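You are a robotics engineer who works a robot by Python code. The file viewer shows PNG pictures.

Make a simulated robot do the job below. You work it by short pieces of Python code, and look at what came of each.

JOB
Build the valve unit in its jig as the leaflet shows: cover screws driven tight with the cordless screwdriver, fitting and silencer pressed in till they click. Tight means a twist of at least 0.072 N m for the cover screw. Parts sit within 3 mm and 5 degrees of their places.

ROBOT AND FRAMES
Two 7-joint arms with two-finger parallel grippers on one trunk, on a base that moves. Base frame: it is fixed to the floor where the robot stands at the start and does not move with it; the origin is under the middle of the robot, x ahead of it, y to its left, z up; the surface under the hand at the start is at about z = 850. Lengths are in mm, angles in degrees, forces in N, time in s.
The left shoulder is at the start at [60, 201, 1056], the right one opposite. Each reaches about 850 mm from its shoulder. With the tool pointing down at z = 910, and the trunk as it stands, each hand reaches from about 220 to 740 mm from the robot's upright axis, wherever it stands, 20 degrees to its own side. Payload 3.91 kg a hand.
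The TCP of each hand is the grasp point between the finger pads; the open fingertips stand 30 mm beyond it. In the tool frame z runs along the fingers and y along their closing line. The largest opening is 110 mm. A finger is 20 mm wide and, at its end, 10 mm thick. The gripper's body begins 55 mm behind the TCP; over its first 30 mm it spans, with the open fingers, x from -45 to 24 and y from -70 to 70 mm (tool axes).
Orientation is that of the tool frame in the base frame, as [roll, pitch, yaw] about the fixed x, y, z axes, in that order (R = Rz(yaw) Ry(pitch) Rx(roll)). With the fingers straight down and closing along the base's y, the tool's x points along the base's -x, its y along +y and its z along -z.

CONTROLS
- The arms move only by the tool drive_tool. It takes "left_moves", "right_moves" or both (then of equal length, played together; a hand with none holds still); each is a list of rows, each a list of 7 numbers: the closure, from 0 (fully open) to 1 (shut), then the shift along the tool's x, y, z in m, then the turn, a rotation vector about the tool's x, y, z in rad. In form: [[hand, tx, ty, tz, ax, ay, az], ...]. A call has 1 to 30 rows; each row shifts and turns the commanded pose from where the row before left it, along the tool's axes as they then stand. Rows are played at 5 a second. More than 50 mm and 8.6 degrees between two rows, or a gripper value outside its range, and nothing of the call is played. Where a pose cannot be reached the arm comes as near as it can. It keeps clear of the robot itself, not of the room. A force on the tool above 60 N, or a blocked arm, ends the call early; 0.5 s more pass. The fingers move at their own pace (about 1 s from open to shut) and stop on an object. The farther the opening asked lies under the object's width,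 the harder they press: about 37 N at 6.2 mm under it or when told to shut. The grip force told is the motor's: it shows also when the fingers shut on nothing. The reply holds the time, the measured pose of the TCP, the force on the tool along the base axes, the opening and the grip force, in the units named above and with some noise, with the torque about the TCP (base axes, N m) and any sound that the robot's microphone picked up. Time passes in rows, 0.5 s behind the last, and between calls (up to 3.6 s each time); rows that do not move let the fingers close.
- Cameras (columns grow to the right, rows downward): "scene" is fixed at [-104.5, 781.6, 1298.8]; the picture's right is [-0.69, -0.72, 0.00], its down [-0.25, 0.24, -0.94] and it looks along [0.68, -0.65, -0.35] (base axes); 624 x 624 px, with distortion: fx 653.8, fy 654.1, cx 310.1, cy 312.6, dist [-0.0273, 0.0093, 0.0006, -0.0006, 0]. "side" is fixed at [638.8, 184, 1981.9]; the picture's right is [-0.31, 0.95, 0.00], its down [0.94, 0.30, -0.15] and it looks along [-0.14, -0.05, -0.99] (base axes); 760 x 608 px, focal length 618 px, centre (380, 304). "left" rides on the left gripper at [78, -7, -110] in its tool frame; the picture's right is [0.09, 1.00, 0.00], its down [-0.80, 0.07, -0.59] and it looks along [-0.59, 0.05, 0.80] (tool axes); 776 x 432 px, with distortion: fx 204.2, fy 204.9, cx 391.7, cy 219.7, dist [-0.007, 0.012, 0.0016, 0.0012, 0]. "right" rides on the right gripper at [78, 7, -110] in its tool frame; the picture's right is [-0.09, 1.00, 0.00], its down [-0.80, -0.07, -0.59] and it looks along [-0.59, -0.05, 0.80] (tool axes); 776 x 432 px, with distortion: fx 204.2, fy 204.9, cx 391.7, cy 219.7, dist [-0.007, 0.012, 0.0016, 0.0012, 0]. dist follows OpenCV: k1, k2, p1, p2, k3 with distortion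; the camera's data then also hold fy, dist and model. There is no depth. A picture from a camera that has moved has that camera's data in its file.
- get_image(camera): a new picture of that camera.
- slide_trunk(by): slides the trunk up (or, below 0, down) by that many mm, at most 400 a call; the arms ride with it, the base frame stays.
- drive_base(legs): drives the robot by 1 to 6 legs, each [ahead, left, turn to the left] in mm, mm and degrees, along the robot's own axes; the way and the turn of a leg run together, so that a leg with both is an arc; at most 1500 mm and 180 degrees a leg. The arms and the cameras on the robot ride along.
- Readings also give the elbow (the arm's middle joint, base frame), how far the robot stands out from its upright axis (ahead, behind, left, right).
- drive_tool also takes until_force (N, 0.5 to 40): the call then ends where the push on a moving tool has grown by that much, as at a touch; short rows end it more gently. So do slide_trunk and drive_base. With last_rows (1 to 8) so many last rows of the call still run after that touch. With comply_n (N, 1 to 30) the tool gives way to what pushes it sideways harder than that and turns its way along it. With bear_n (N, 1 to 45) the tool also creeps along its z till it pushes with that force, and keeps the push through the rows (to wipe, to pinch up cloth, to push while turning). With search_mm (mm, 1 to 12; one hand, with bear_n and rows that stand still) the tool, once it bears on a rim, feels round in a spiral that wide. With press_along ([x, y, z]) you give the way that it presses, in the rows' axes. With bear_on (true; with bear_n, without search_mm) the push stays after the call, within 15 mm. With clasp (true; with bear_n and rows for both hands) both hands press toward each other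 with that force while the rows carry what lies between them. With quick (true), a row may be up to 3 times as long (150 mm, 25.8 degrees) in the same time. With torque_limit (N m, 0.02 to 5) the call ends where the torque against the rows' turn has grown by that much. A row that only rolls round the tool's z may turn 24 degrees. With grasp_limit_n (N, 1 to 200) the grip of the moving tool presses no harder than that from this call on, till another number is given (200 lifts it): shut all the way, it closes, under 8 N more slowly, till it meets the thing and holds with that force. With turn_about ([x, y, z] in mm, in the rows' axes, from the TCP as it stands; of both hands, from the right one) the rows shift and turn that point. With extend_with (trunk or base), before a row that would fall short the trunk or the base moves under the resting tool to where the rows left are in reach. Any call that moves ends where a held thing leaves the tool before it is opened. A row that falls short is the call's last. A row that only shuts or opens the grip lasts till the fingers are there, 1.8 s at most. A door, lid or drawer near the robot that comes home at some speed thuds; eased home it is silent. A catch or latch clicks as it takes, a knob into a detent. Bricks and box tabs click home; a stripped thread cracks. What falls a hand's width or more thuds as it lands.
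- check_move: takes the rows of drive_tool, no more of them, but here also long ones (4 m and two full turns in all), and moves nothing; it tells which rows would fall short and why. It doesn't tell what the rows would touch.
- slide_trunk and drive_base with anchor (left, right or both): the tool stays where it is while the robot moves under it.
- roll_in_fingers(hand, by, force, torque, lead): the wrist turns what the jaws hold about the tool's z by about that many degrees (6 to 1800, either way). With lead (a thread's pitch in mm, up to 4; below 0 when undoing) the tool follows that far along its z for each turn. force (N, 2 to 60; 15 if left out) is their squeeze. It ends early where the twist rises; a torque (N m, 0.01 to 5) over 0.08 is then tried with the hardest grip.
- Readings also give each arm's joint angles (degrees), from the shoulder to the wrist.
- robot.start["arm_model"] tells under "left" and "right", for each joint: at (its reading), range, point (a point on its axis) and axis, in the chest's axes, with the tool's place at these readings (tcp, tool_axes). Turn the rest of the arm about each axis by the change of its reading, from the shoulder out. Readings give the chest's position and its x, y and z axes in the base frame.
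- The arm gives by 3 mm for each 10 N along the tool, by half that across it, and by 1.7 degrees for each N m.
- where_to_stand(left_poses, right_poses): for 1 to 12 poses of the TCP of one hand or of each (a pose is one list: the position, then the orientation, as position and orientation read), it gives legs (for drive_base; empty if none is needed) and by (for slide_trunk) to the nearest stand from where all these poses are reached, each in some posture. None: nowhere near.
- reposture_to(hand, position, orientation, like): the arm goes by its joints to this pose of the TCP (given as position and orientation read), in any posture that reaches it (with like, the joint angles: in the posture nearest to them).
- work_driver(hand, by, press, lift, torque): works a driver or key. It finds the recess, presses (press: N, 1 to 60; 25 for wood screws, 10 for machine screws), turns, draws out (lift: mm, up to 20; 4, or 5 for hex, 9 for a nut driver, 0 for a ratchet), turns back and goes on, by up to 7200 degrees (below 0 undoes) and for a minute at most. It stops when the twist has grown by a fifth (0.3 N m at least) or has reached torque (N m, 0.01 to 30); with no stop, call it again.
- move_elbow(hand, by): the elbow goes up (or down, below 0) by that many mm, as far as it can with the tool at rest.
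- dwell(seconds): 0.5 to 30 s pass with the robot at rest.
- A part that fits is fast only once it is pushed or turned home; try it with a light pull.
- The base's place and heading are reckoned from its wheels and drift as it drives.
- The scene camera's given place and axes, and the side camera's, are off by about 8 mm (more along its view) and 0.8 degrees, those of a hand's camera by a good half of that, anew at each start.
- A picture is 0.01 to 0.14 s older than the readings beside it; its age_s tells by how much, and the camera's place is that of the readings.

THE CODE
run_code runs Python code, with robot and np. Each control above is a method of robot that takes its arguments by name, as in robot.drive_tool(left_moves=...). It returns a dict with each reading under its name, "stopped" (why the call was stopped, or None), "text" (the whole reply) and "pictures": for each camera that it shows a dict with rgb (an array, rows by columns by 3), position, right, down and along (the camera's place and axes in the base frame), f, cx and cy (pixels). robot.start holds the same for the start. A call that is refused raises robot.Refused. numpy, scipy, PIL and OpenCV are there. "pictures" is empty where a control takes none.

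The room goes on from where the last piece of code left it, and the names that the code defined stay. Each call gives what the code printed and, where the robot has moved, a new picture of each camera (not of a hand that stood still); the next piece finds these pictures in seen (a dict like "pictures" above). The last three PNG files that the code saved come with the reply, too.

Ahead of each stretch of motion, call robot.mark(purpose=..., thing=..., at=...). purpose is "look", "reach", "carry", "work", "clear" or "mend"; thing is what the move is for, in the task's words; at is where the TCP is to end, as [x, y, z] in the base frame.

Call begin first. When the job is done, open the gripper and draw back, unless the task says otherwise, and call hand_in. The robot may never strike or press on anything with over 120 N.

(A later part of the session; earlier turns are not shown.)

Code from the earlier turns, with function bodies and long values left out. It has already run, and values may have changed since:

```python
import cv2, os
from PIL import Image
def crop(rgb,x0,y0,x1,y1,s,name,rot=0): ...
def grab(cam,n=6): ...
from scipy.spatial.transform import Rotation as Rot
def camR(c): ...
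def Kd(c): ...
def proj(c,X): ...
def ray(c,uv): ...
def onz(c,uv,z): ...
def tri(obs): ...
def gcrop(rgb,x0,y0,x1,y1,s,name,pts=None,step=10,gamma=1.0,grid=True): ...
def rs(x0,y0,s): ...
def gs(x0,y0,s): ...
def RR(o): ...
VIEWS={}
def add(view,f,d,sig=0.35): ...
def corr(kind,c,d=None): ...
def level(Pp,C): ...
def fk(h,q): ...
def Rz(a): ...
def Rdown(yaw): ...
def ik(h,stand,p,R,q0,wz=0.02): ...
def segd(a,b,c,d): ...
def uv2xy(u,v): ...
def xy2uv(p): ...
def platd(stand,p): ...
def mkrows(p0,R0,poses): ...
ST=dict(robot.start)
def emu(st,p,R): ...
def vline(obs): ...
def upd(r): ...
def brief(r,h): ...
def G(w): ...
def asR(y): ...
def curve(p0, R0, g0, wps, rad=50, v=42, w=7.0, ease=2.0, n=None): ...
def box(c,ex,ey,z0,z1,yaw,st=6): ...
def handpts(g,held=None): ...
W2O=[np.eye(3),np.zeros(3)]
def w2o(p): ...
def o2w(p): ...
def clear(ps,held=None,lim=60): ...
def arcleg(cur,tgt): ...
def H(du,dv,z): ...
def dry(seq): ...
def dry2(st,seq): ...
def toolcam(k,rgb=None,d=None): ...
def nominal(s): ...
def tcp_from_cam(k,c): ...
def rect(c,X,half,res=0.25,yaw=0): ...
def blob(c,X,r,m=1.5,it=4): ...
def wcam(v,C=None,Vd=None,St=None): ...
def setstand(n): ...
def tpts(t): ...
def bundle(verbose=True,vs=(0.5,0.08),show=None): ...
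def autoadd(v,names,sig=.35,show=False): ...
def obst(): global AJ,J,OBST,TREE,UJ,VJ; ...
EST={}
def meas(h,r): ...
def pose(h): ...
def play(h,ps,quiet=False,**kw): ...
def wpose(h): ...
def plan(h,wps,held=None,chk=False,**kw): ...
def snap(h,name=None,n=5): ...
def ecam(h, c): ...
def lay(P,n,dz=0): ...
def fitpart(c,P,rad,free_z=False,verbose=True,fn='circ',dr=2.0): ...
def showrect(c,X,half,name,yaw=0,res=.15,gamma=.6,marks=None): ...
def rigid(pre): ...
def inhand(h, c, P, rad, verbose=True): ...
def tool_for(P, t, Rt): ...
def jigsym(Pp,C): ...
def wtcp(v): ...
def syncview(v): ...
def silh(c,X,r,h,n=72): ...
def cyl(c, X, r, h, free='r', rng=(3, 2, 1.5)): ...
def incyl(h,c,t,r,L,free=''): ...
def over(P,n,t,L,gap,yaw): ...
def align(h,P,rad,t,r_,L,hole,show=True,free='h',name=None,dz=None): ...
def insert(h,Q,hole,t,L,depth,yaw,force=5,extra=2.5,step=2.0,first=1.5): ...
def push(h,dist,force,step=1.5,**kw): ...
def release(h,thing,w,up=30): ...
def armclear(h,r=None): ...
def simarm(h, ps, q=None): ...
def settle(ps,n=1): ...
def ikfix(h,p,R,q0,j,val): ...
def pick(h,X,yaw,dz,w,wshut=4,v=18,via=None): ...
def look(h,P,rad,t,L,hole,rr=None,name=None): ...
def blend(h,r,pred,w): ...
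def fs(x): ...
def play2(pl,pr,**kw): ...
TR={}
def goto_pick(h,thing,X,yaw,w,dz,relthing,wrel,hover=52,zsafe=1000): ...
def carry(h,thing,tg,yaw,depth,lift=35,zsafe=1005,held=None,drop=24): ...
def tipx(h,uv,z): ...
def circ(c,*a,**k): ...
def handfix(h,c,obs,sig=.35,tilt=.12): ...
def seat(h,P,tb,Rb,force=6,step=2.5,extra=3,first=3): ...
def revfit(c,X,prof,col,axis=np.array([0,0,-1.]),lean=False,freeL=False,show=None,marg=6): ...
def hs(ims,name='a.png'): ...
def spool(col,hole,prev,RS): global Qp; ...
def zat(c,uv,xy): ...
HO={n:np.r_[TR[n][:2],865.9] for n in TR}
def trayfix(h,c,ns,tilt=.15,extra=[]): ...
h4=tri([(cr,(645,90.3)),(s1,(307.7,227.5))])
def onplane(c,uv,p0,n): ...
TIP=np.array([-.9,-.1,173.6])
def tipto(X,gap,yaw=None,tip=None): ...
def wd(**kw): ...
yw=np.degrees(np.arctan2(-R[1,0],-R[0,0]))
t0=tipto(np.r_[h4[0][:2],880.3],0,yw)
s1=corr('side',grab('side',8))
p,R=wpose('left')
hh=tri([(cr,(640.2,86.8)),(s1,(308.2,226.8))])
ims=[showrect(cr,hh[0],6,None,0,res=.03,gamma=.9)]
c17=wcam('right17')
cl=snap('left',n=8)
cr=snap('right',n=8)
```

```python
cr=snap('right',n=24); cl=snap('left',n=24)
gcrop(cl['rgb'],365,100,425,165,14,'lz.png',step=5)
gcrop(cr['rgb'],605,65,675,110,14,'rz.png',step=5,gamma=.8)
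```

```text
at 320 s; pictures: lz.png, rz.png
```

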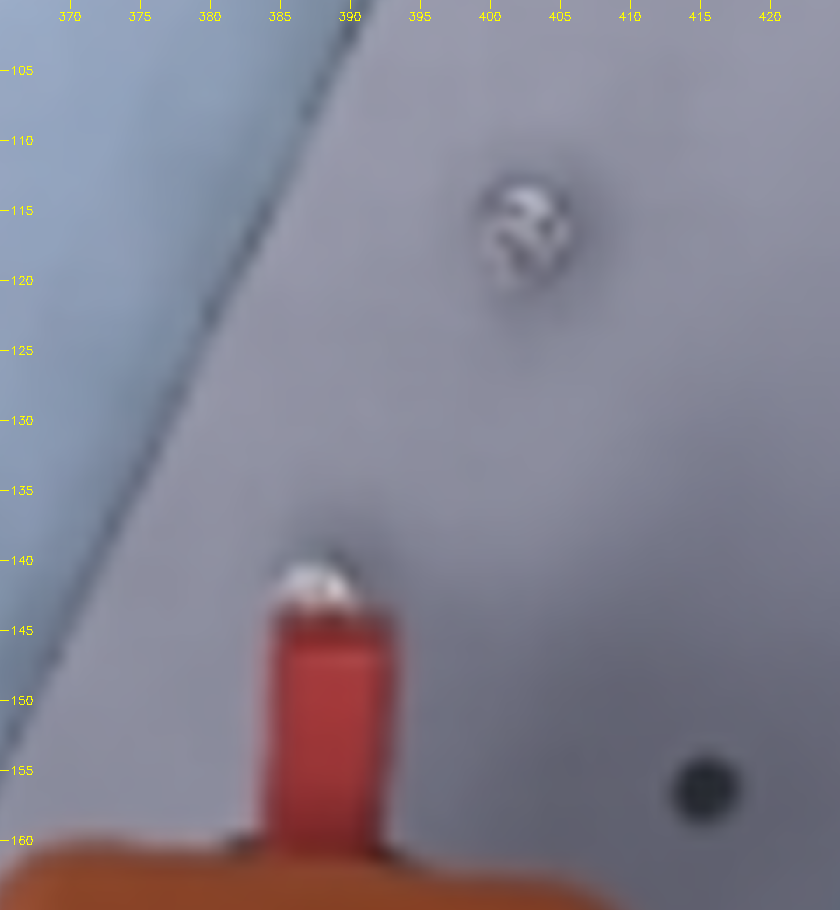

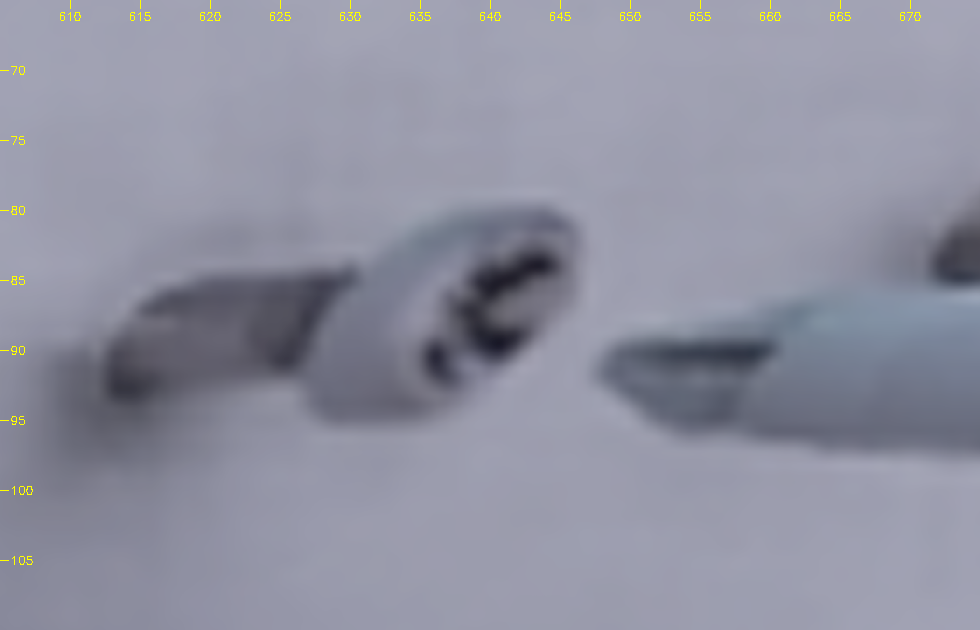

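```python
print(EST['right'][0],EST['left'][0])
CR=trayfix('right',cr,['pin1','pin2','yellow','green','blue'])
CL=trayfix('left',cl,['red','blue','green','yellow'])
H4=np.array([375.0,-36.2,881.3])
a=showrect(CR,H4,7,None,res=.03,gamma=.8,marks=[np.r_[H4,4]]); b=showrect(CR,TR['sc3'],7,None,res=.03,gamma=.8,marks=[np.r_[TR['sc3'],4]])
c_=showrect(CL,H4,7,None,res=.03,gamma=1,marks=[np.r_[H4,4]]); d_=showrect(CL,TR['sc3'],7,None,res=.03,gamma=1,marks=[np.r_[TR['sc3'],4]])
Image.fromarray(np.vstack([np.hstack([a,b]),np.hstack([c_,d_])])).save('h.png')
p,R=wpose('left'); T=p+R@TIP; print('tip',T,proj(CR,T),proj(CL,T),'head',proj(CR,H4),proj(CL,H4))
print(onz(CR,np.array([[647.8,91.3]]),T[2]))
print(CR['position'],CL['position'])
```

```text
[ 446.39 -218.02  949.85] [ 379.07  -36.3  1062.36]
hand fix [ 0.45 -4.72  0.19  0.06 -0.01 -0.75] res [-0.6  0.1  5.4 -2.7 -0.2  0.7 -1.2  0.9  0.7 -0.5]
hand fix [ 0.04 -8.22 -0.09 -0.13 -0.01  0.54] res [-1.  -0.8 -0.1  0.7  1.2 -0.   0.1  0.2]
tip [376.76 -45.3  888.67] [[643.33  85.94]] [[387.9  145.44]] head [[648.54  81.83]] [[390.67 137.68]]
[379.93 -40.   888.67]
[ 365.28 -218.69 1058.65] [ 332.63   25.71 1177.45]
at 320 s; pictures: h.png
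```

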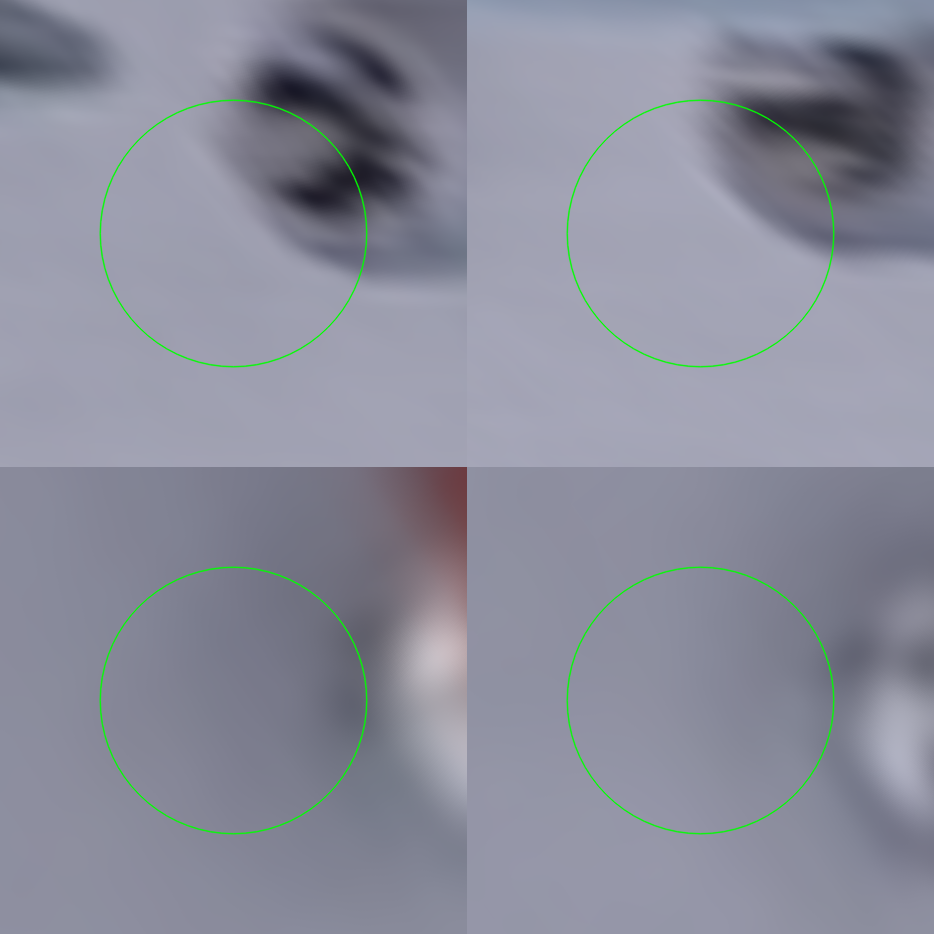

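```python
def undo(h,x):
    p,R=wpose(h); x=np.array(x); R0=Rot.from_rotvec(np.radians(x[3:])).as_matrix().T@R
    EST[h]=(w2o(p-x[:3]),W2O[0]@R0)
undo('right',[0.45,-4.72,0.19,0.06,-0.01,-0.75]); undo('left',[0.04,-8.22,-0.09,-0.13,-0.01,0.54])
CR=ecam('right',cr); CL=ecam('left',cl)
pts=np.array(list(HO.values())+[TR[k] for k in TR if k[:2] in('sc','fi','si')])
gcrop(cl['rgb'],350,10,500,180,6,'lz.png',pts=proj(CL,pts))
gcrop(cr['rgb'],460,40,776,190,4,'rz.png',pts=proj(CR,pts))
```

```text
at 320 s; pictures: lz.png, rz.png
```

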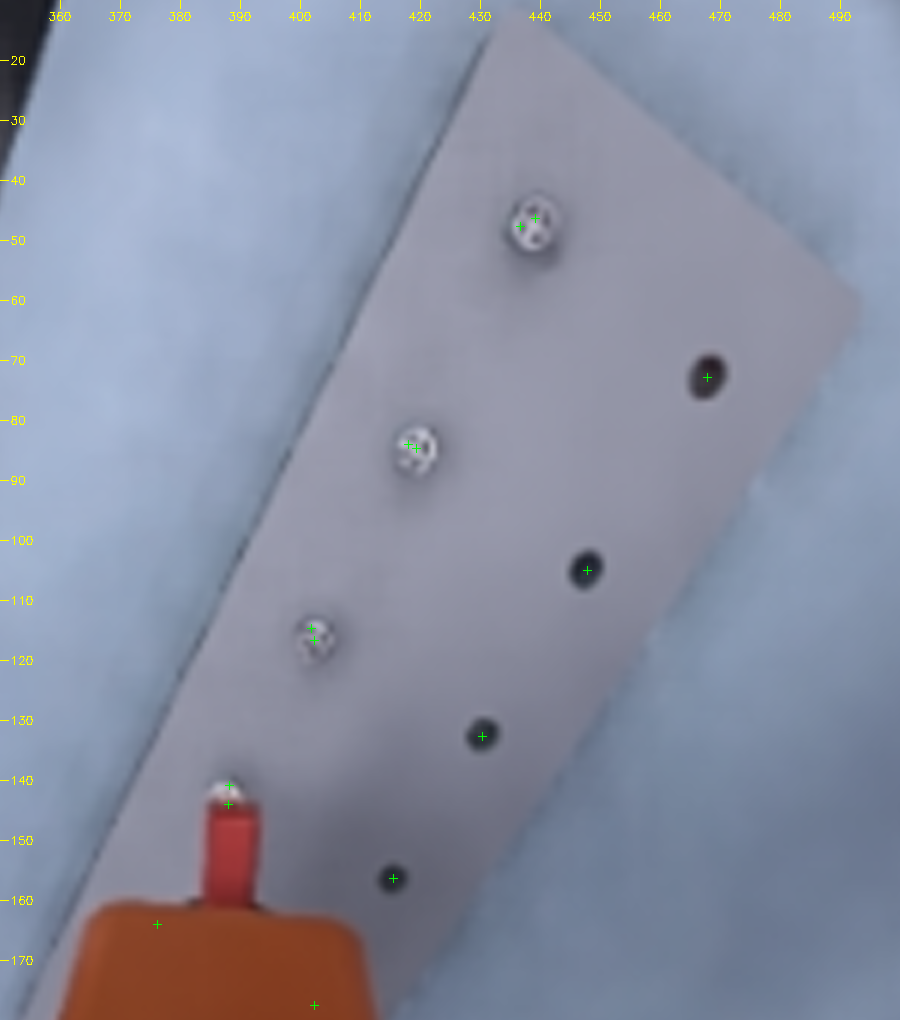

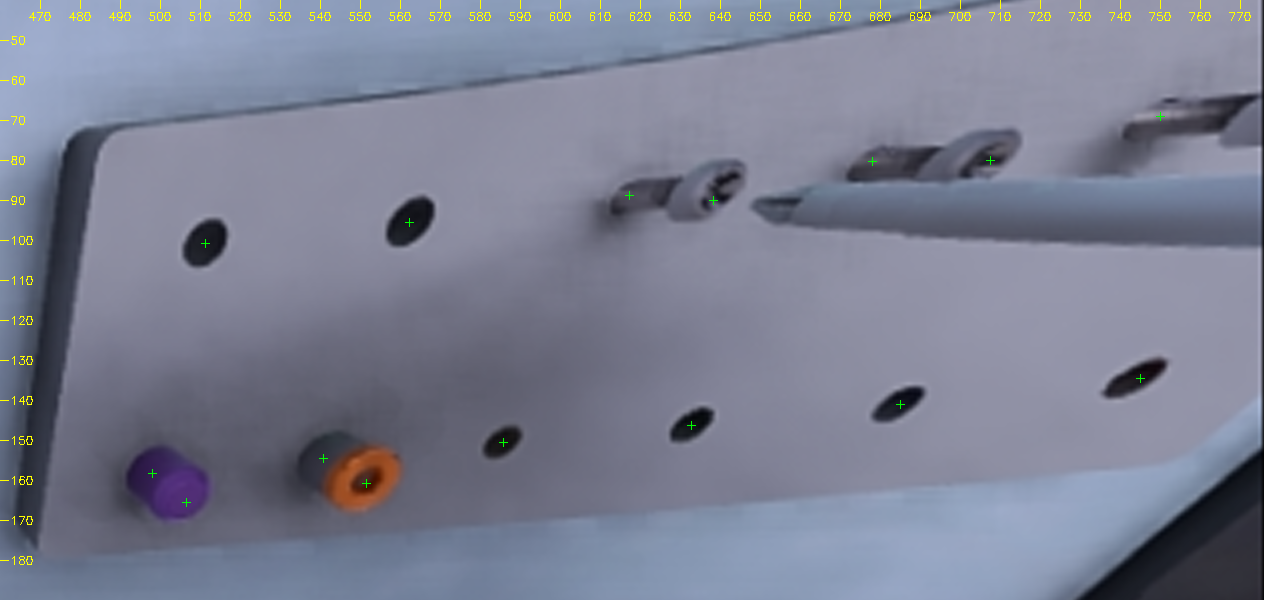

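```python
CR=trayfix('right',ecam('right',cr),['pin1','pin2','yellow','green','blue'])
CL=trayfix('left',ecam('left',cl),['red','blue','green','yellow'])
a=showrect(CR,H4,7,None,res=.03,gamma=.8,marks=[np.r_[H4,4]]); b=showrect(CR,TR['sc3'],7,None,res=.03,gamma=.8,marks=[np.r_[TR['sc3'],4]])
c_=showrect(CL,H4,7,None,res=.03,gamma=1,marks=[np.r_[H4,4]]); d_=showrect(CL,TR['sc3'],7,None,res=.03,gamma=1,marks=[np.r_[TR['sc3'],4]])
Image.fromarray(np.vstack([np.hstack([a,b]),np.hstack([c_,d_])])).save('h.png')
p,R=wpose('left'); T=p+R@TIP; print('tip',T,proj(CR,T),proj(CL,T),'head',proj(CR,H4),proj(CL,H4))
print(onz(CR,np.array([[647.8,91.3]]),T[2]))
print(CR['position'],CL['position'])
print(meas('left',ST), pose('left'))
```

```text
hand fix [-0.1  -0.42  0.26  0.07 -0.02  0.01] res [-0.3  0.   0.1 -0.1  0.3 -0.1 -0.3  0.1  0.2  0.1]
hand fix [ 0.07  0.   -0.25  0.    0.   -0.  ] res [-0.1 -0.   0.1  0.  -0.1  0.2  0.  -0.2]
tip [376.75 -36.68 888.5 ] [[647.51  90.86]] [[387.9  145.44]] head [[639.58  87.25]] [[387.13 142.94]]
[377.01 -36.28 888.5 ]
[ 364.66 -215.43 1058.7 ] [ 333.35   34.07 1177.46]
(array([ 370.96,  109.52, 1119.09]), array([[-0.87,  0.5 ,  0.  ],
       [ 0.5 ,  0.87,  0.  ],
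       [-0.  ,  0.  , -1.  ]])) (array([ 379.15,  -36.29, 1062.1 ]), array([[-0.5 ,  0.87,  0.  ],
       [ 0.87,  0.5 ,  0.  ],
       [ 0.  ,  0.  , -1.  ]]))
at 320 s; pictures: h.png
```

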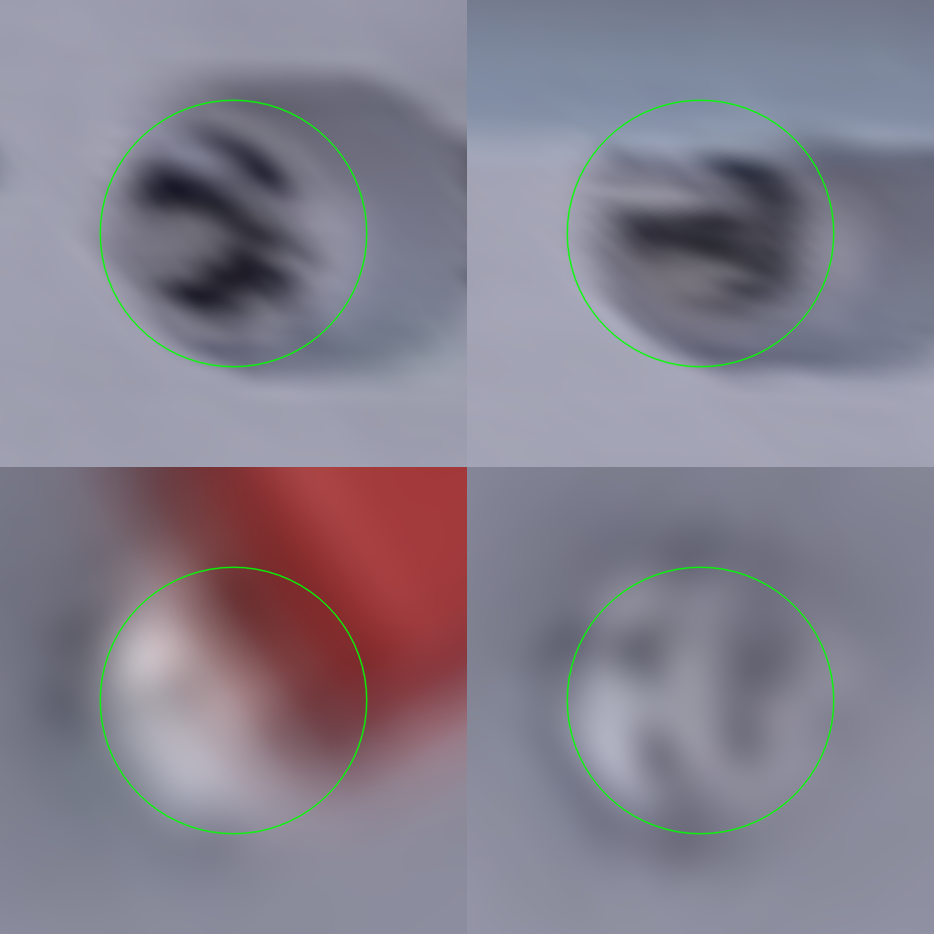

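```python
H4=np.array([374.95,-36.1,881.3])
Y=-30
tg=tipto(H4,2.5,Y)
robot.mark(purpose='mend',thing='cover screw',at=list(map(float,w2o(tg))))
p,R=wpose('left')
ps=[]
for i in range(1,6):
    f=i/5; y=-60+30*f; X=(p+R@TIP)*(1-f)+(H4+[0,0,2.5])*f
    ps.append((w2o(tipto(X,0,y)),W2O[0]@Rdown(y),1.0))
r=play('left',settle(ps,2))
def tipsee(name='rz.png',box=(605,60,675,110)):
    global CR,CL
    CR=ecam('right',snap('right',n=10)); CL=trayfix('left',ecam('left',snap('left',n=10)),['red','blue','green','yellow'])
    p,R=wpose('left'); T=p+R@TIP; print('tip',T,proj(CR,T))
    gcrop(CR['rgb'],*box,14,name,step=5,gamma=.8,pts=proj(CR,[T]))
    return T
T=tipsee()
```

```text
stopped: None | t 321.6 | pos [ 379.3  -35.7 1060.6] ori [179.9   0.  150.1] F [ 0.6 -0.2 -3. ] T [0.02, 0.0, -0.02] w 41.8 gf 37.2
   q [-42.8, 46.0, 11.8, 93.8, -24.2, 59.7, 50.5] elbow [330.6, 228.7, 1425.0] chest [71.9, 156.7, 1146.4]
    left joints allow a turn about the tool's z of: [250.0, -180.0]
hand fix [-0.8  -0.07  0.24  0.04  0.02 -0.27] res [ 0.   0.1  0.2  0.2  0.3  0.2 -0.9 -1.6]
tip [374.89 -35.94 885.16] [[645.85  87.29]]
at 322 s; pictures: scene, left, side, rz.png
```

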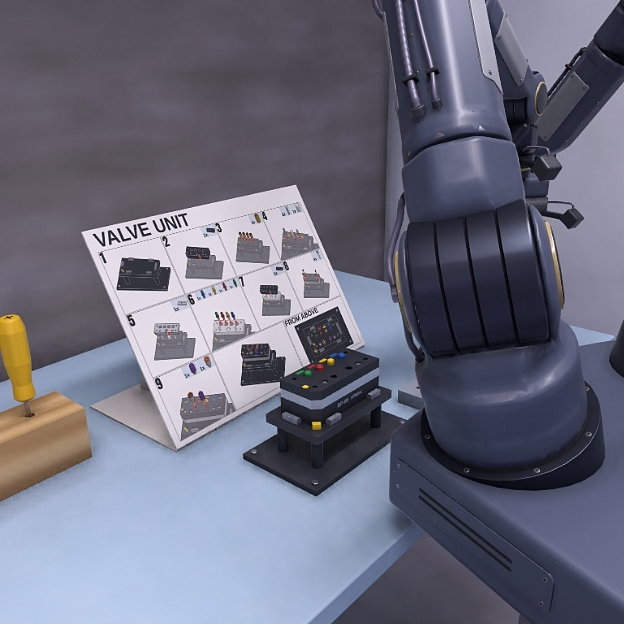

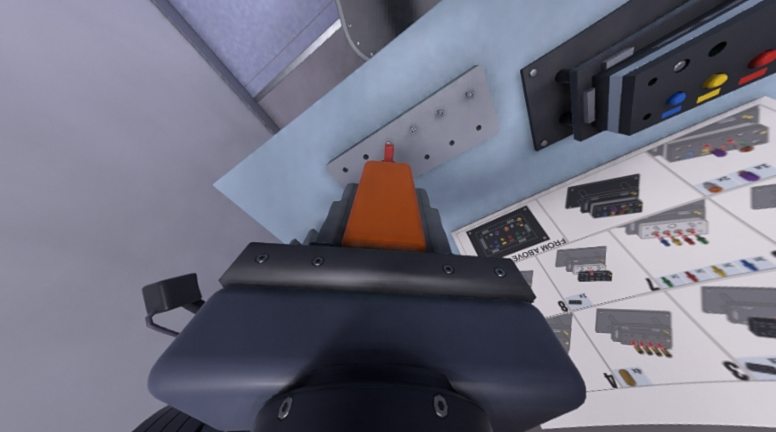

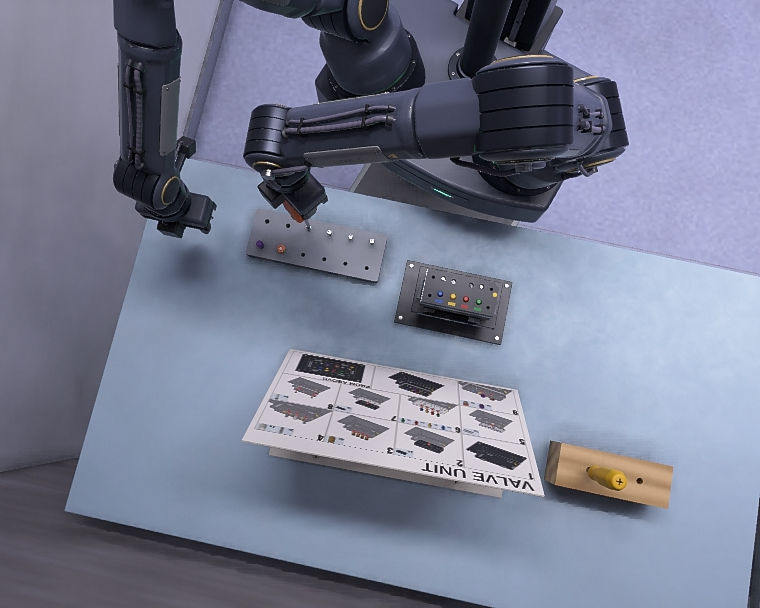

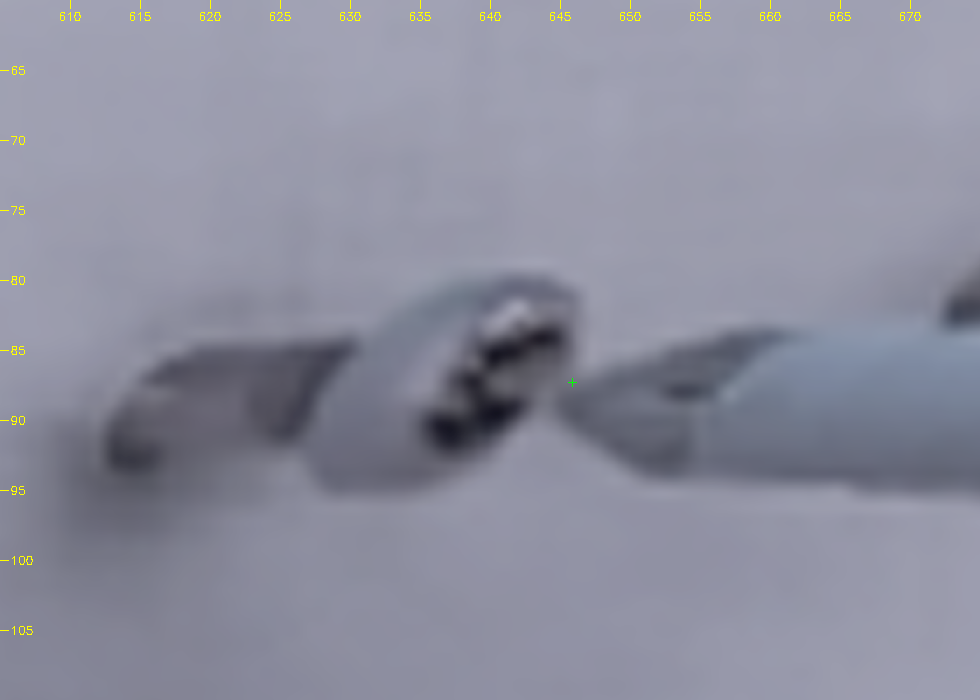

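```python
print(onz(CR,np.array([[644.7,88.9]]),885.0))
p,R=pose('left')
robot.mark(purpose='work',thing='cover screw',at=list(map(float,p-[0,0,6.5])))
ps=[(p+np.array([-.3,0,0])+R[:,2]*d,R,1.0) for d in np.arange(1.2,10,1.1)]
r=play('left',ps,until_force=4)
T=tipsee()
```

```text
[375.81 -35.79 885.  ]
stopped: stopped in row 7 (left hand): the force on the tool changed by as much as was asked; the commanded pose now lies on the row's line, as far along as the tool got | t 323.4 | pos [ 378.7  -36.1 1055.9] ori [179.9   0.  150.1] F [ 0.7  0.3 -2.8] T [0.0, 0.01, -0.01] w 41.8 gf 36.4
   q [-42.8, 46.4, 11.6, 94.1, -24.3, 59.0, 50.7] elbow [330.9, 226.8, 1422.6] chest [71.9, 156.7, 1146.4]
    left joints allow a turn about the tool's z of: [250.0, -180.0] / stopped in row 7 (left hand): the force on the tool changed by as much as was asked; the commanded pose now lies on the row's line, as far along as the tool got
hand fix [-1.78 -0.03 -0.52 -0.03  0.03  0.11] res [-0.2 -0.   0.1 -0.2  0.2 -0.  -0.1  0.2]
tip [374.68 -36.33 881.78] [[640.46  86.73]]
at 323 s; pictures: scene, left, side, rz.png
```

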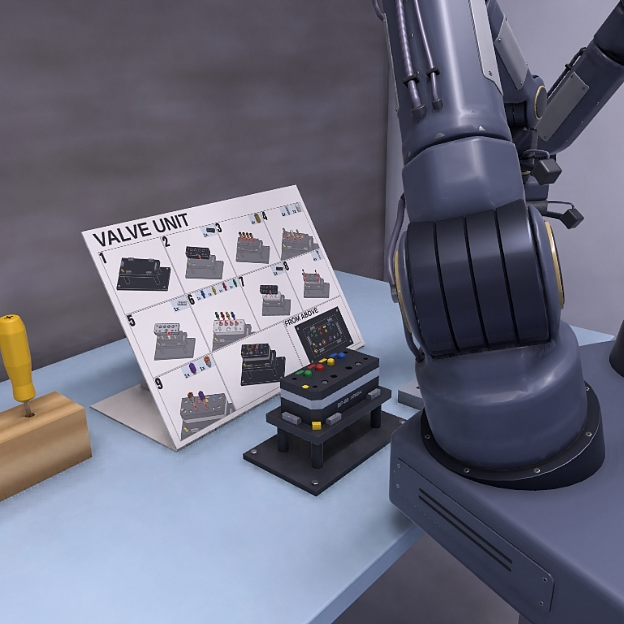

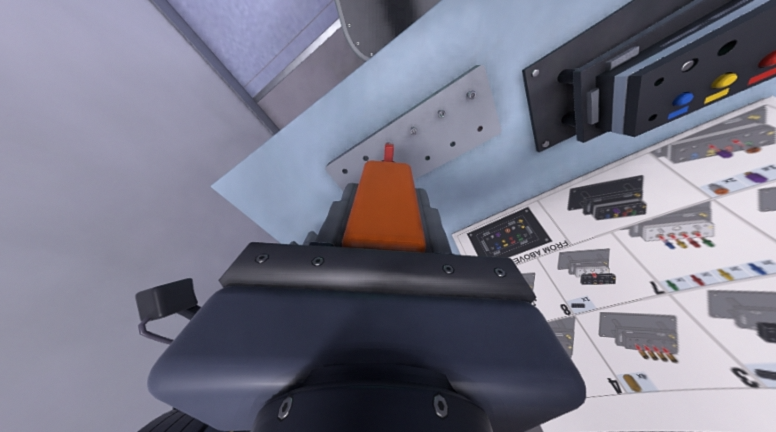

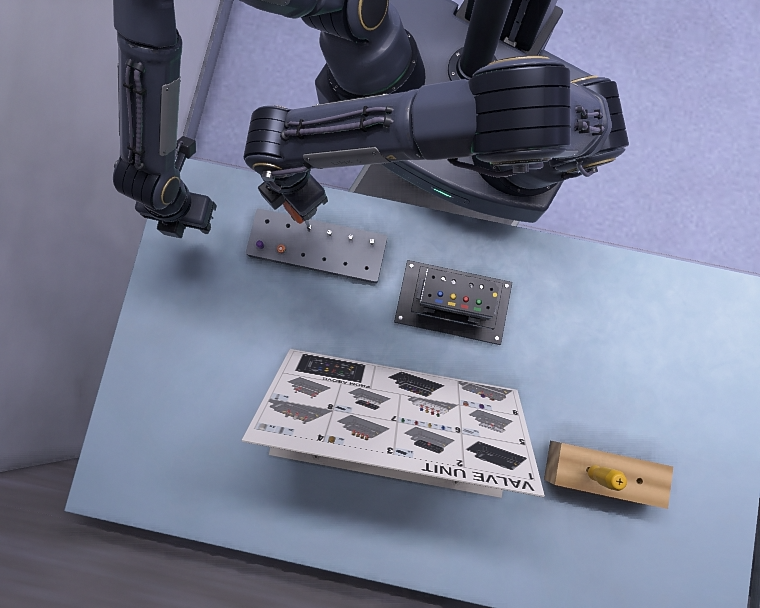

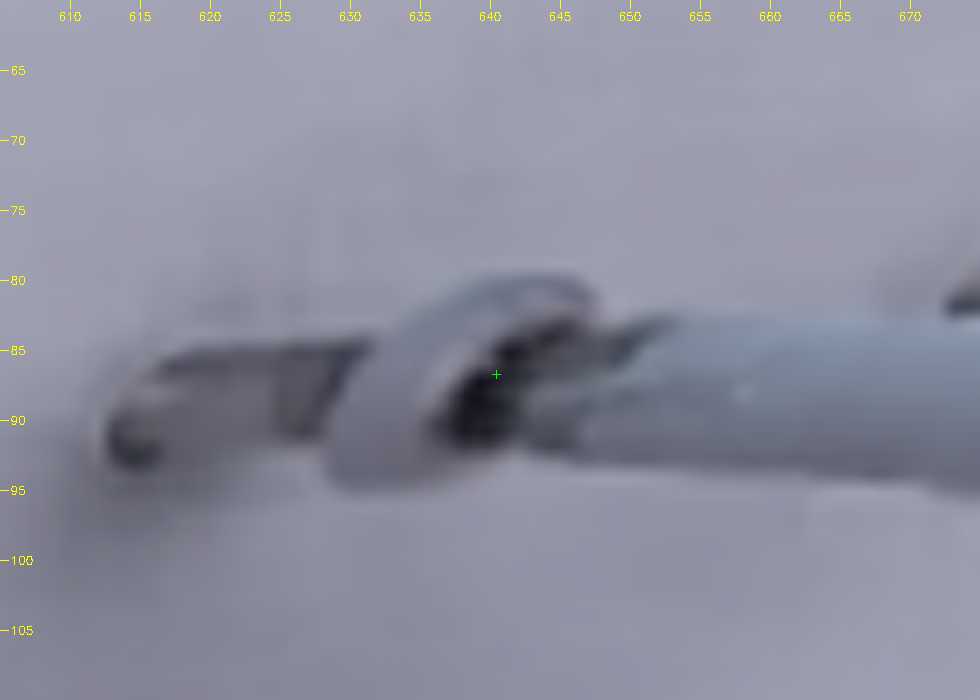

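```python
p,R=wpose('left'); T0=p+R@TIP
robot.mark(purpose='work',thing='cover screw',at=list(map(float,pose('left')[0]-[0,0,1.5])))
ys=[-30,-30]+list(np.linspace(-30,AJ,8)[1:])+[AJ,AJ]
ps=[(w2o(tipto(T0,0,y)),W2O[0]@Rdown(y),1.0) for y in ys]
ps[0]=(pose('left')[0],pose('left')[1],1.0); ps[1]=ps[0]
r=play('left',ps,bear_n=6)
T=tipsee()
```

```text
stopped: None | t 325.7 | pos [ 377.6  -35.5 1054.5] ori [-179.9    0.5 -173.9] F [0.8 1.  2.2] T [0.01, -0.08, 0.04] w 41.8 gf 36.9
   q [-49.5, 45.7, 2.3, 94.8, -17.5, 56.4, 81.7] elbow [310.1, 215.3, 1432.6] chest [71.6, 157.0, 1146.4]
    left joints allow a turn about the tool's z of: [290.0, -140.0]
hand fix [ 1.69  1.11 -5.89 -0.07 -0.02  0.28] res [-0.1 -0.5 -0.3 -0.5 -0.2  0.4  1.7  0.4]
tip [378.89 -34.53 875.03] [[629.    93.19]]
at 327 s; pictures: scene, left, side, rz.png
```

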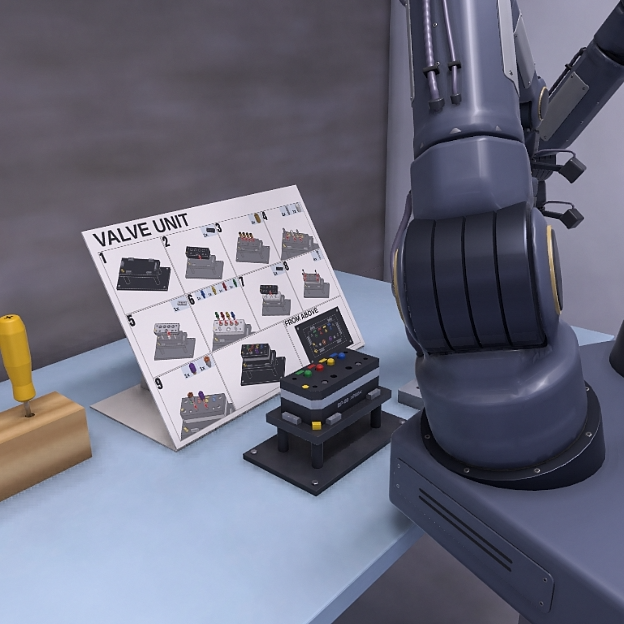

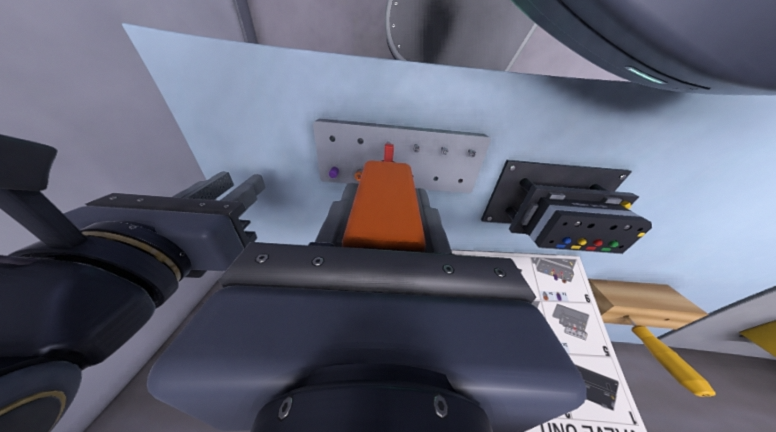

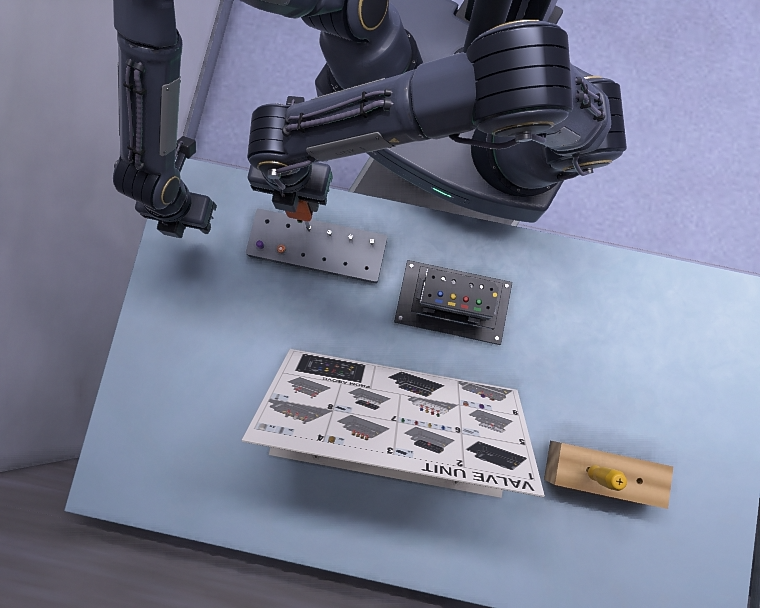

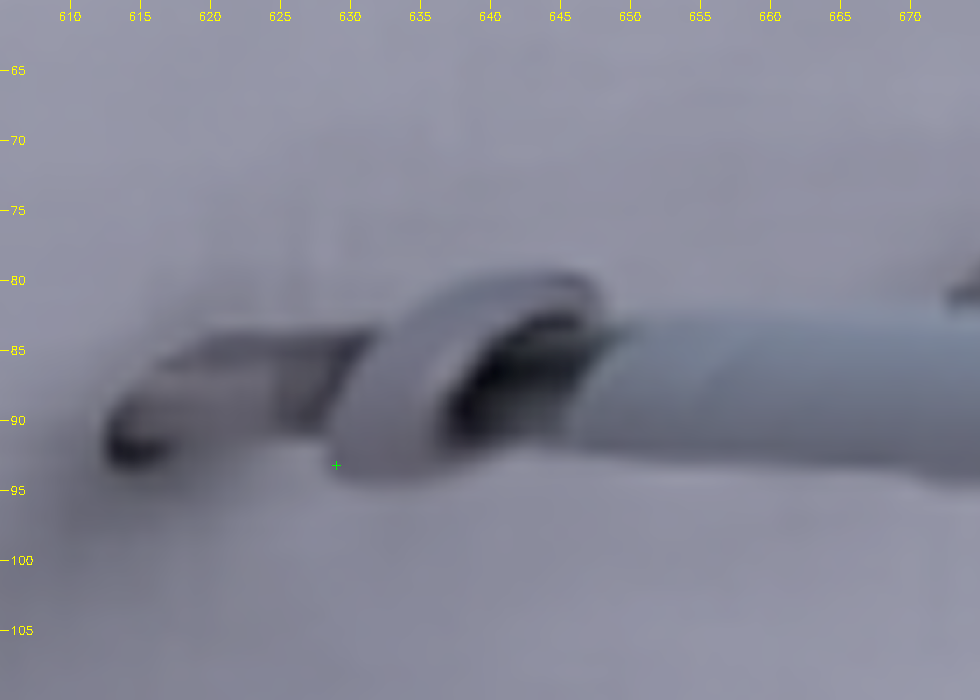

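```python
undo('left',[1.69,1.11,-5.89,-0.07,-0.02,0.28])
p,R=pose('left'); print(p)
robot.mark(purpose='carry',thing='cover screw',at=list(map(float,p+[0,0,9])))
ps=[(p+np.array([min(d,6)*.12,0,d]),R,1.0) for d in [1.5,3,5,7.5,10]]
r=play('left',ps)
def tipsee(name='rz.png',box=(605,60,685,110),ns=None):
    global CR,CL
    CR=ecam('right',snap('right',n=10))
    if ns: CL=trayfix('left',ecam('left',snap('left',n=10)),ns)
    p,R=wpose('left'); T=p+R@TIP; print('tip',T,proj(CR,T))
    gcrop(CR['rgb'],*box,12,name,step=5,gamma=.8,pts=proj(CR,[T]))
    return T
T=tipsee(ns=['red','blue','pin1','pin2'])
```

```text
[ 377.6  -35.5 1054.5]
stopped: None | t 328.6 | pos [ 376.9  -35.5 1060.7] ori [-179.9    0.3 -174. ] F [ 0.   0.  -4.5] T [0.03, 0.02, 0.0] w 41.8 gf 36.7
   q [-49.5, 45.1, 2.6, 94.1, -17.1, 57.7, 81.3] elbow [304.8, 223.4, 1431.2] chest [71.8, 156.7, 1146.4]
    left joints allow a turn about the tool's z of: [290.0, -140.0]
hand fix [-2.12 -0.94 -3.52 -0.03  0.04 -0.03] res [-0.1 -0.1  0.   0.  -0.  -0.1  0.1 -0. ]
tip [374.94 -36.49 886.06] [[646.31  87.46]]
at 329 s; pictures: scene, left, side, rz.png
```

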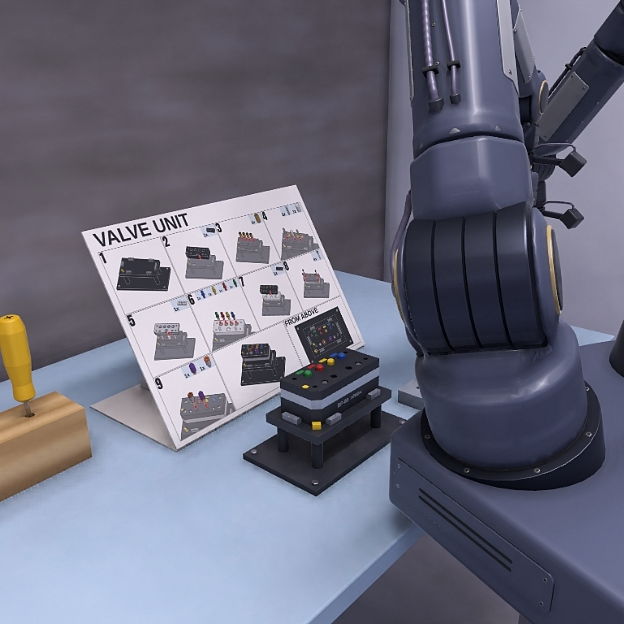

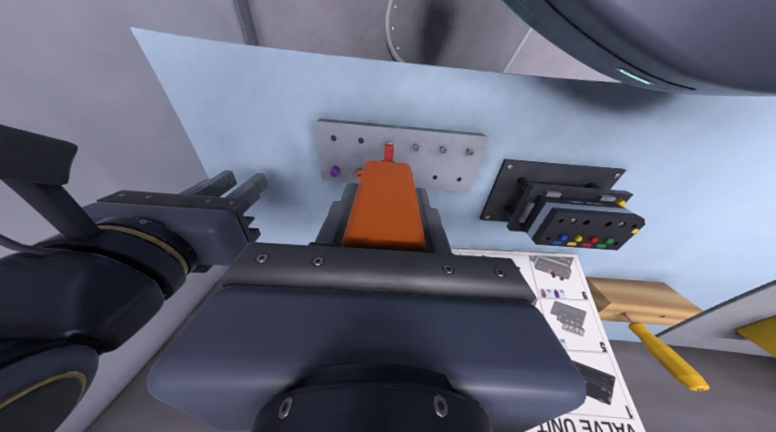

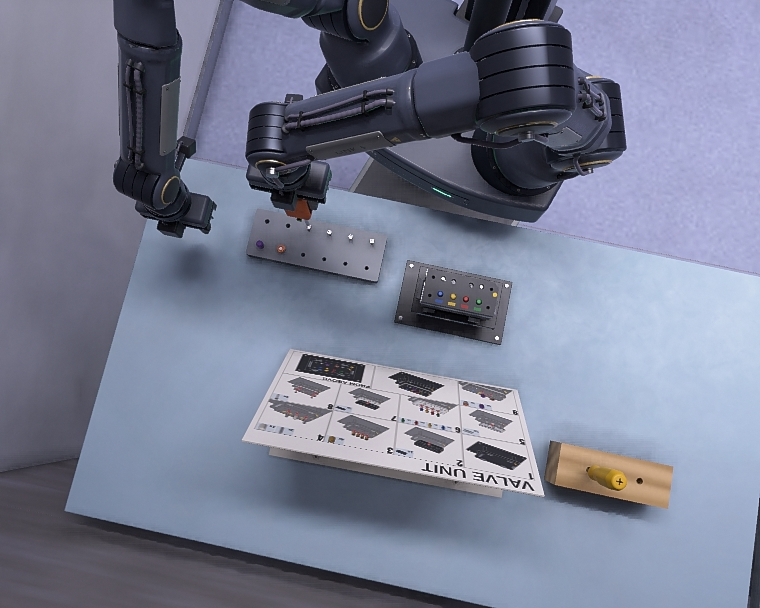

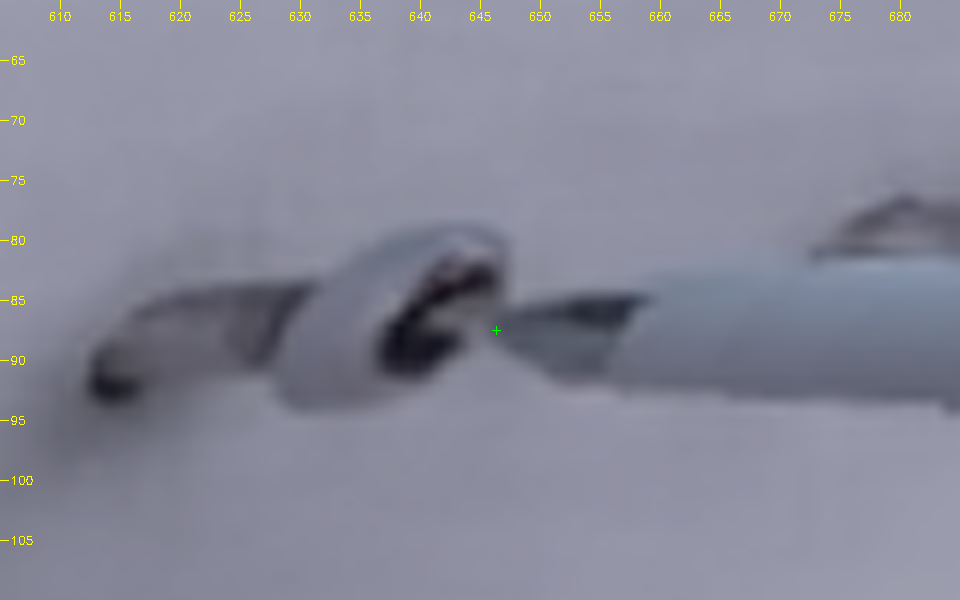

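```python
cr2=ecam('right',snap('right',n=40)); cl2=ecam('left',snap('left',n=40))
H4b=onz(cr2,np.array([[640.6,86.4]]),881.3); print(H4b)
a=showrect(cr2,H4b,7,None,res=.03,gamma=.8,marks=[np.r_[H4b,4]]); b=showrect(cr2,TR['sc3'],7,None,res=.03,gamma=.8,marks=[np.r_[TR['sc3'],4]])
Image.fromarray(np.hstack([a,b])).save('h.png')
# rectify onto a vertical plane facing the camera to see the bit without shear
def side(c,X,half=9,res=.03,up=4):
    v=X-c['position']; v/=np.linalg.norm(v); e1=np.cross(v,[0,0,1.]); e1/=np.linalg.norm(e1); e2=np.cross(e1,v)
    g=np.arange(-half,half,res); A,B=np.meshgrid(g,-g+up)
    uv=proj(c,X+A.reshape(-1,1)*e1+B.reshape(-1,1)*e2).astype(np.float32).reshape(len(g),len(g),2)
    im=cv2.remap(c['rgb'],uv[...,0],uv[...,1],cv2.INTER_LANCZOS4).astype(float)
    return np.clip((im-20)*1.7,0,255).astype(np.uint8)
T=wpose('left')[0]+wpose('left')[1]@TIP
Image.fromarray(np.hstack([side(cr2,T,up=1),side(ecam('right',cr),np.array([376.9,-36.4,888.5]),up=1)])).save('b.png')
print(list(VIEWS.keys()))
```

```text
[374.52 -35.9  881.3 ]
['scene0', 'side0', 'left0', 'right0', 'left1', 'right1', 'left2', 'right2', 'right3', 'right4', 'right5', 'right6', 'right7', 'right8', 'right9', 'left10', 'right10', 'left11', 'left12', 'left13', 'right14', 'right15', 'right16', 'right17', 'right18', 'right19', 'right20', 'right21', 'right22', 'left22']
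at 329 s; pictures: h.png, b.png
```

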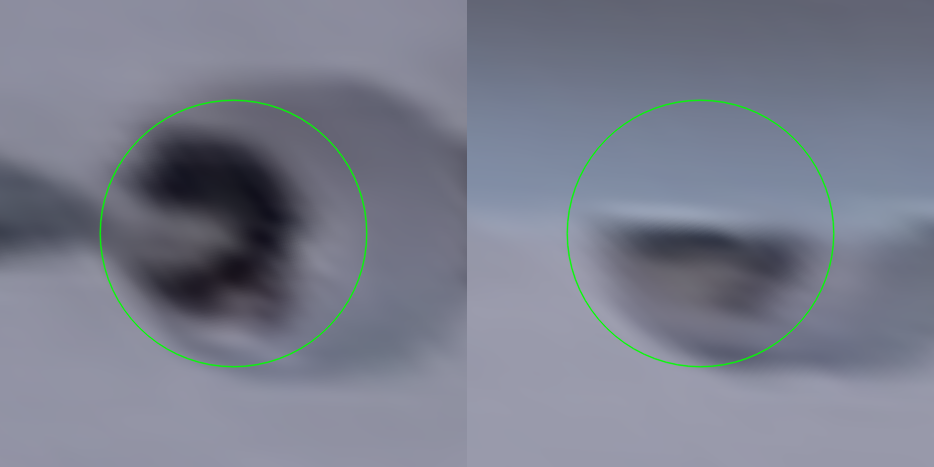

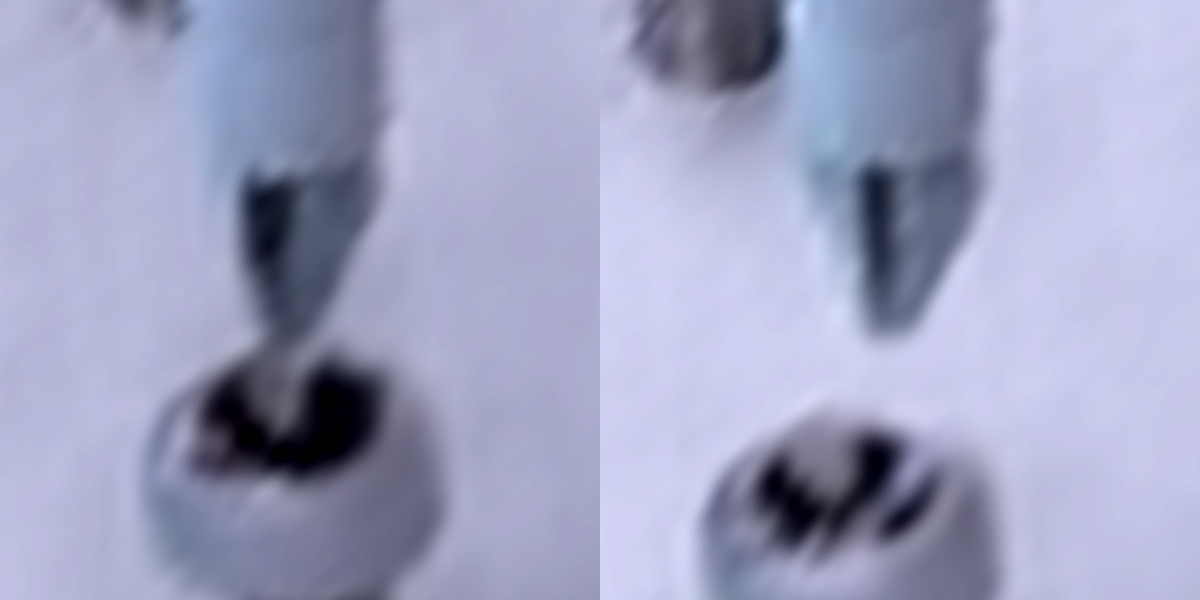

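```python
p,R=wpose('left'); T0=p+R@TIP; print(T0, np.degrees(np.arccos(-R[2,2])))
up=np.r_[HO['sc4'][:2],T0[2]]
robot.mark(purpose='mend',thing='cover screw',at=list(map(float,w2o(tipto(np.r_[up[:2],879.3],0,60)))))
ps=[(pose('left')[0]+[0,0,-1.5*i],pose('left')[1],1.0) for i in (1,2,3)]
ys=list(np.linspace(AJ,62,11)[1:])+[62]
for i,y in enumerate(ys):
    f=min(1,(i+1)/3); X=T0*(1-f)+up*f-[0,0,4.5]
    ps.append((w2o(tipto(X,0,y)),W2O[0]@Rdown(y),1.0))
r=play('left',ps,bear_n=6)
T=tipsee()
```

```text
[374.94 -36.49 886.06] 0.4187041399948112
stopped: None | t 331.7 | pos [ 382.   -37.  1054.4] ori [ 179.5   -0.2 -117.4] F [-0.9  0.   3.5] T [0.0, 0.01, 0.0] w 41.8 gf 36.5
   q [-58.6, 46.9, -12.0, 93.4, -4.5, 55.9, 127.4] elbow [272.9, 198.2, 1435.5] chest [71.6, 156.7, 1146.4]
    left joints allow a turn about the tool's z of: [340.0, -90.0]
tip [377.97 -35.88 880.8 ] [[635.89  92.27]]
at 332 s; pictures: scene, left, side, rz.png
```

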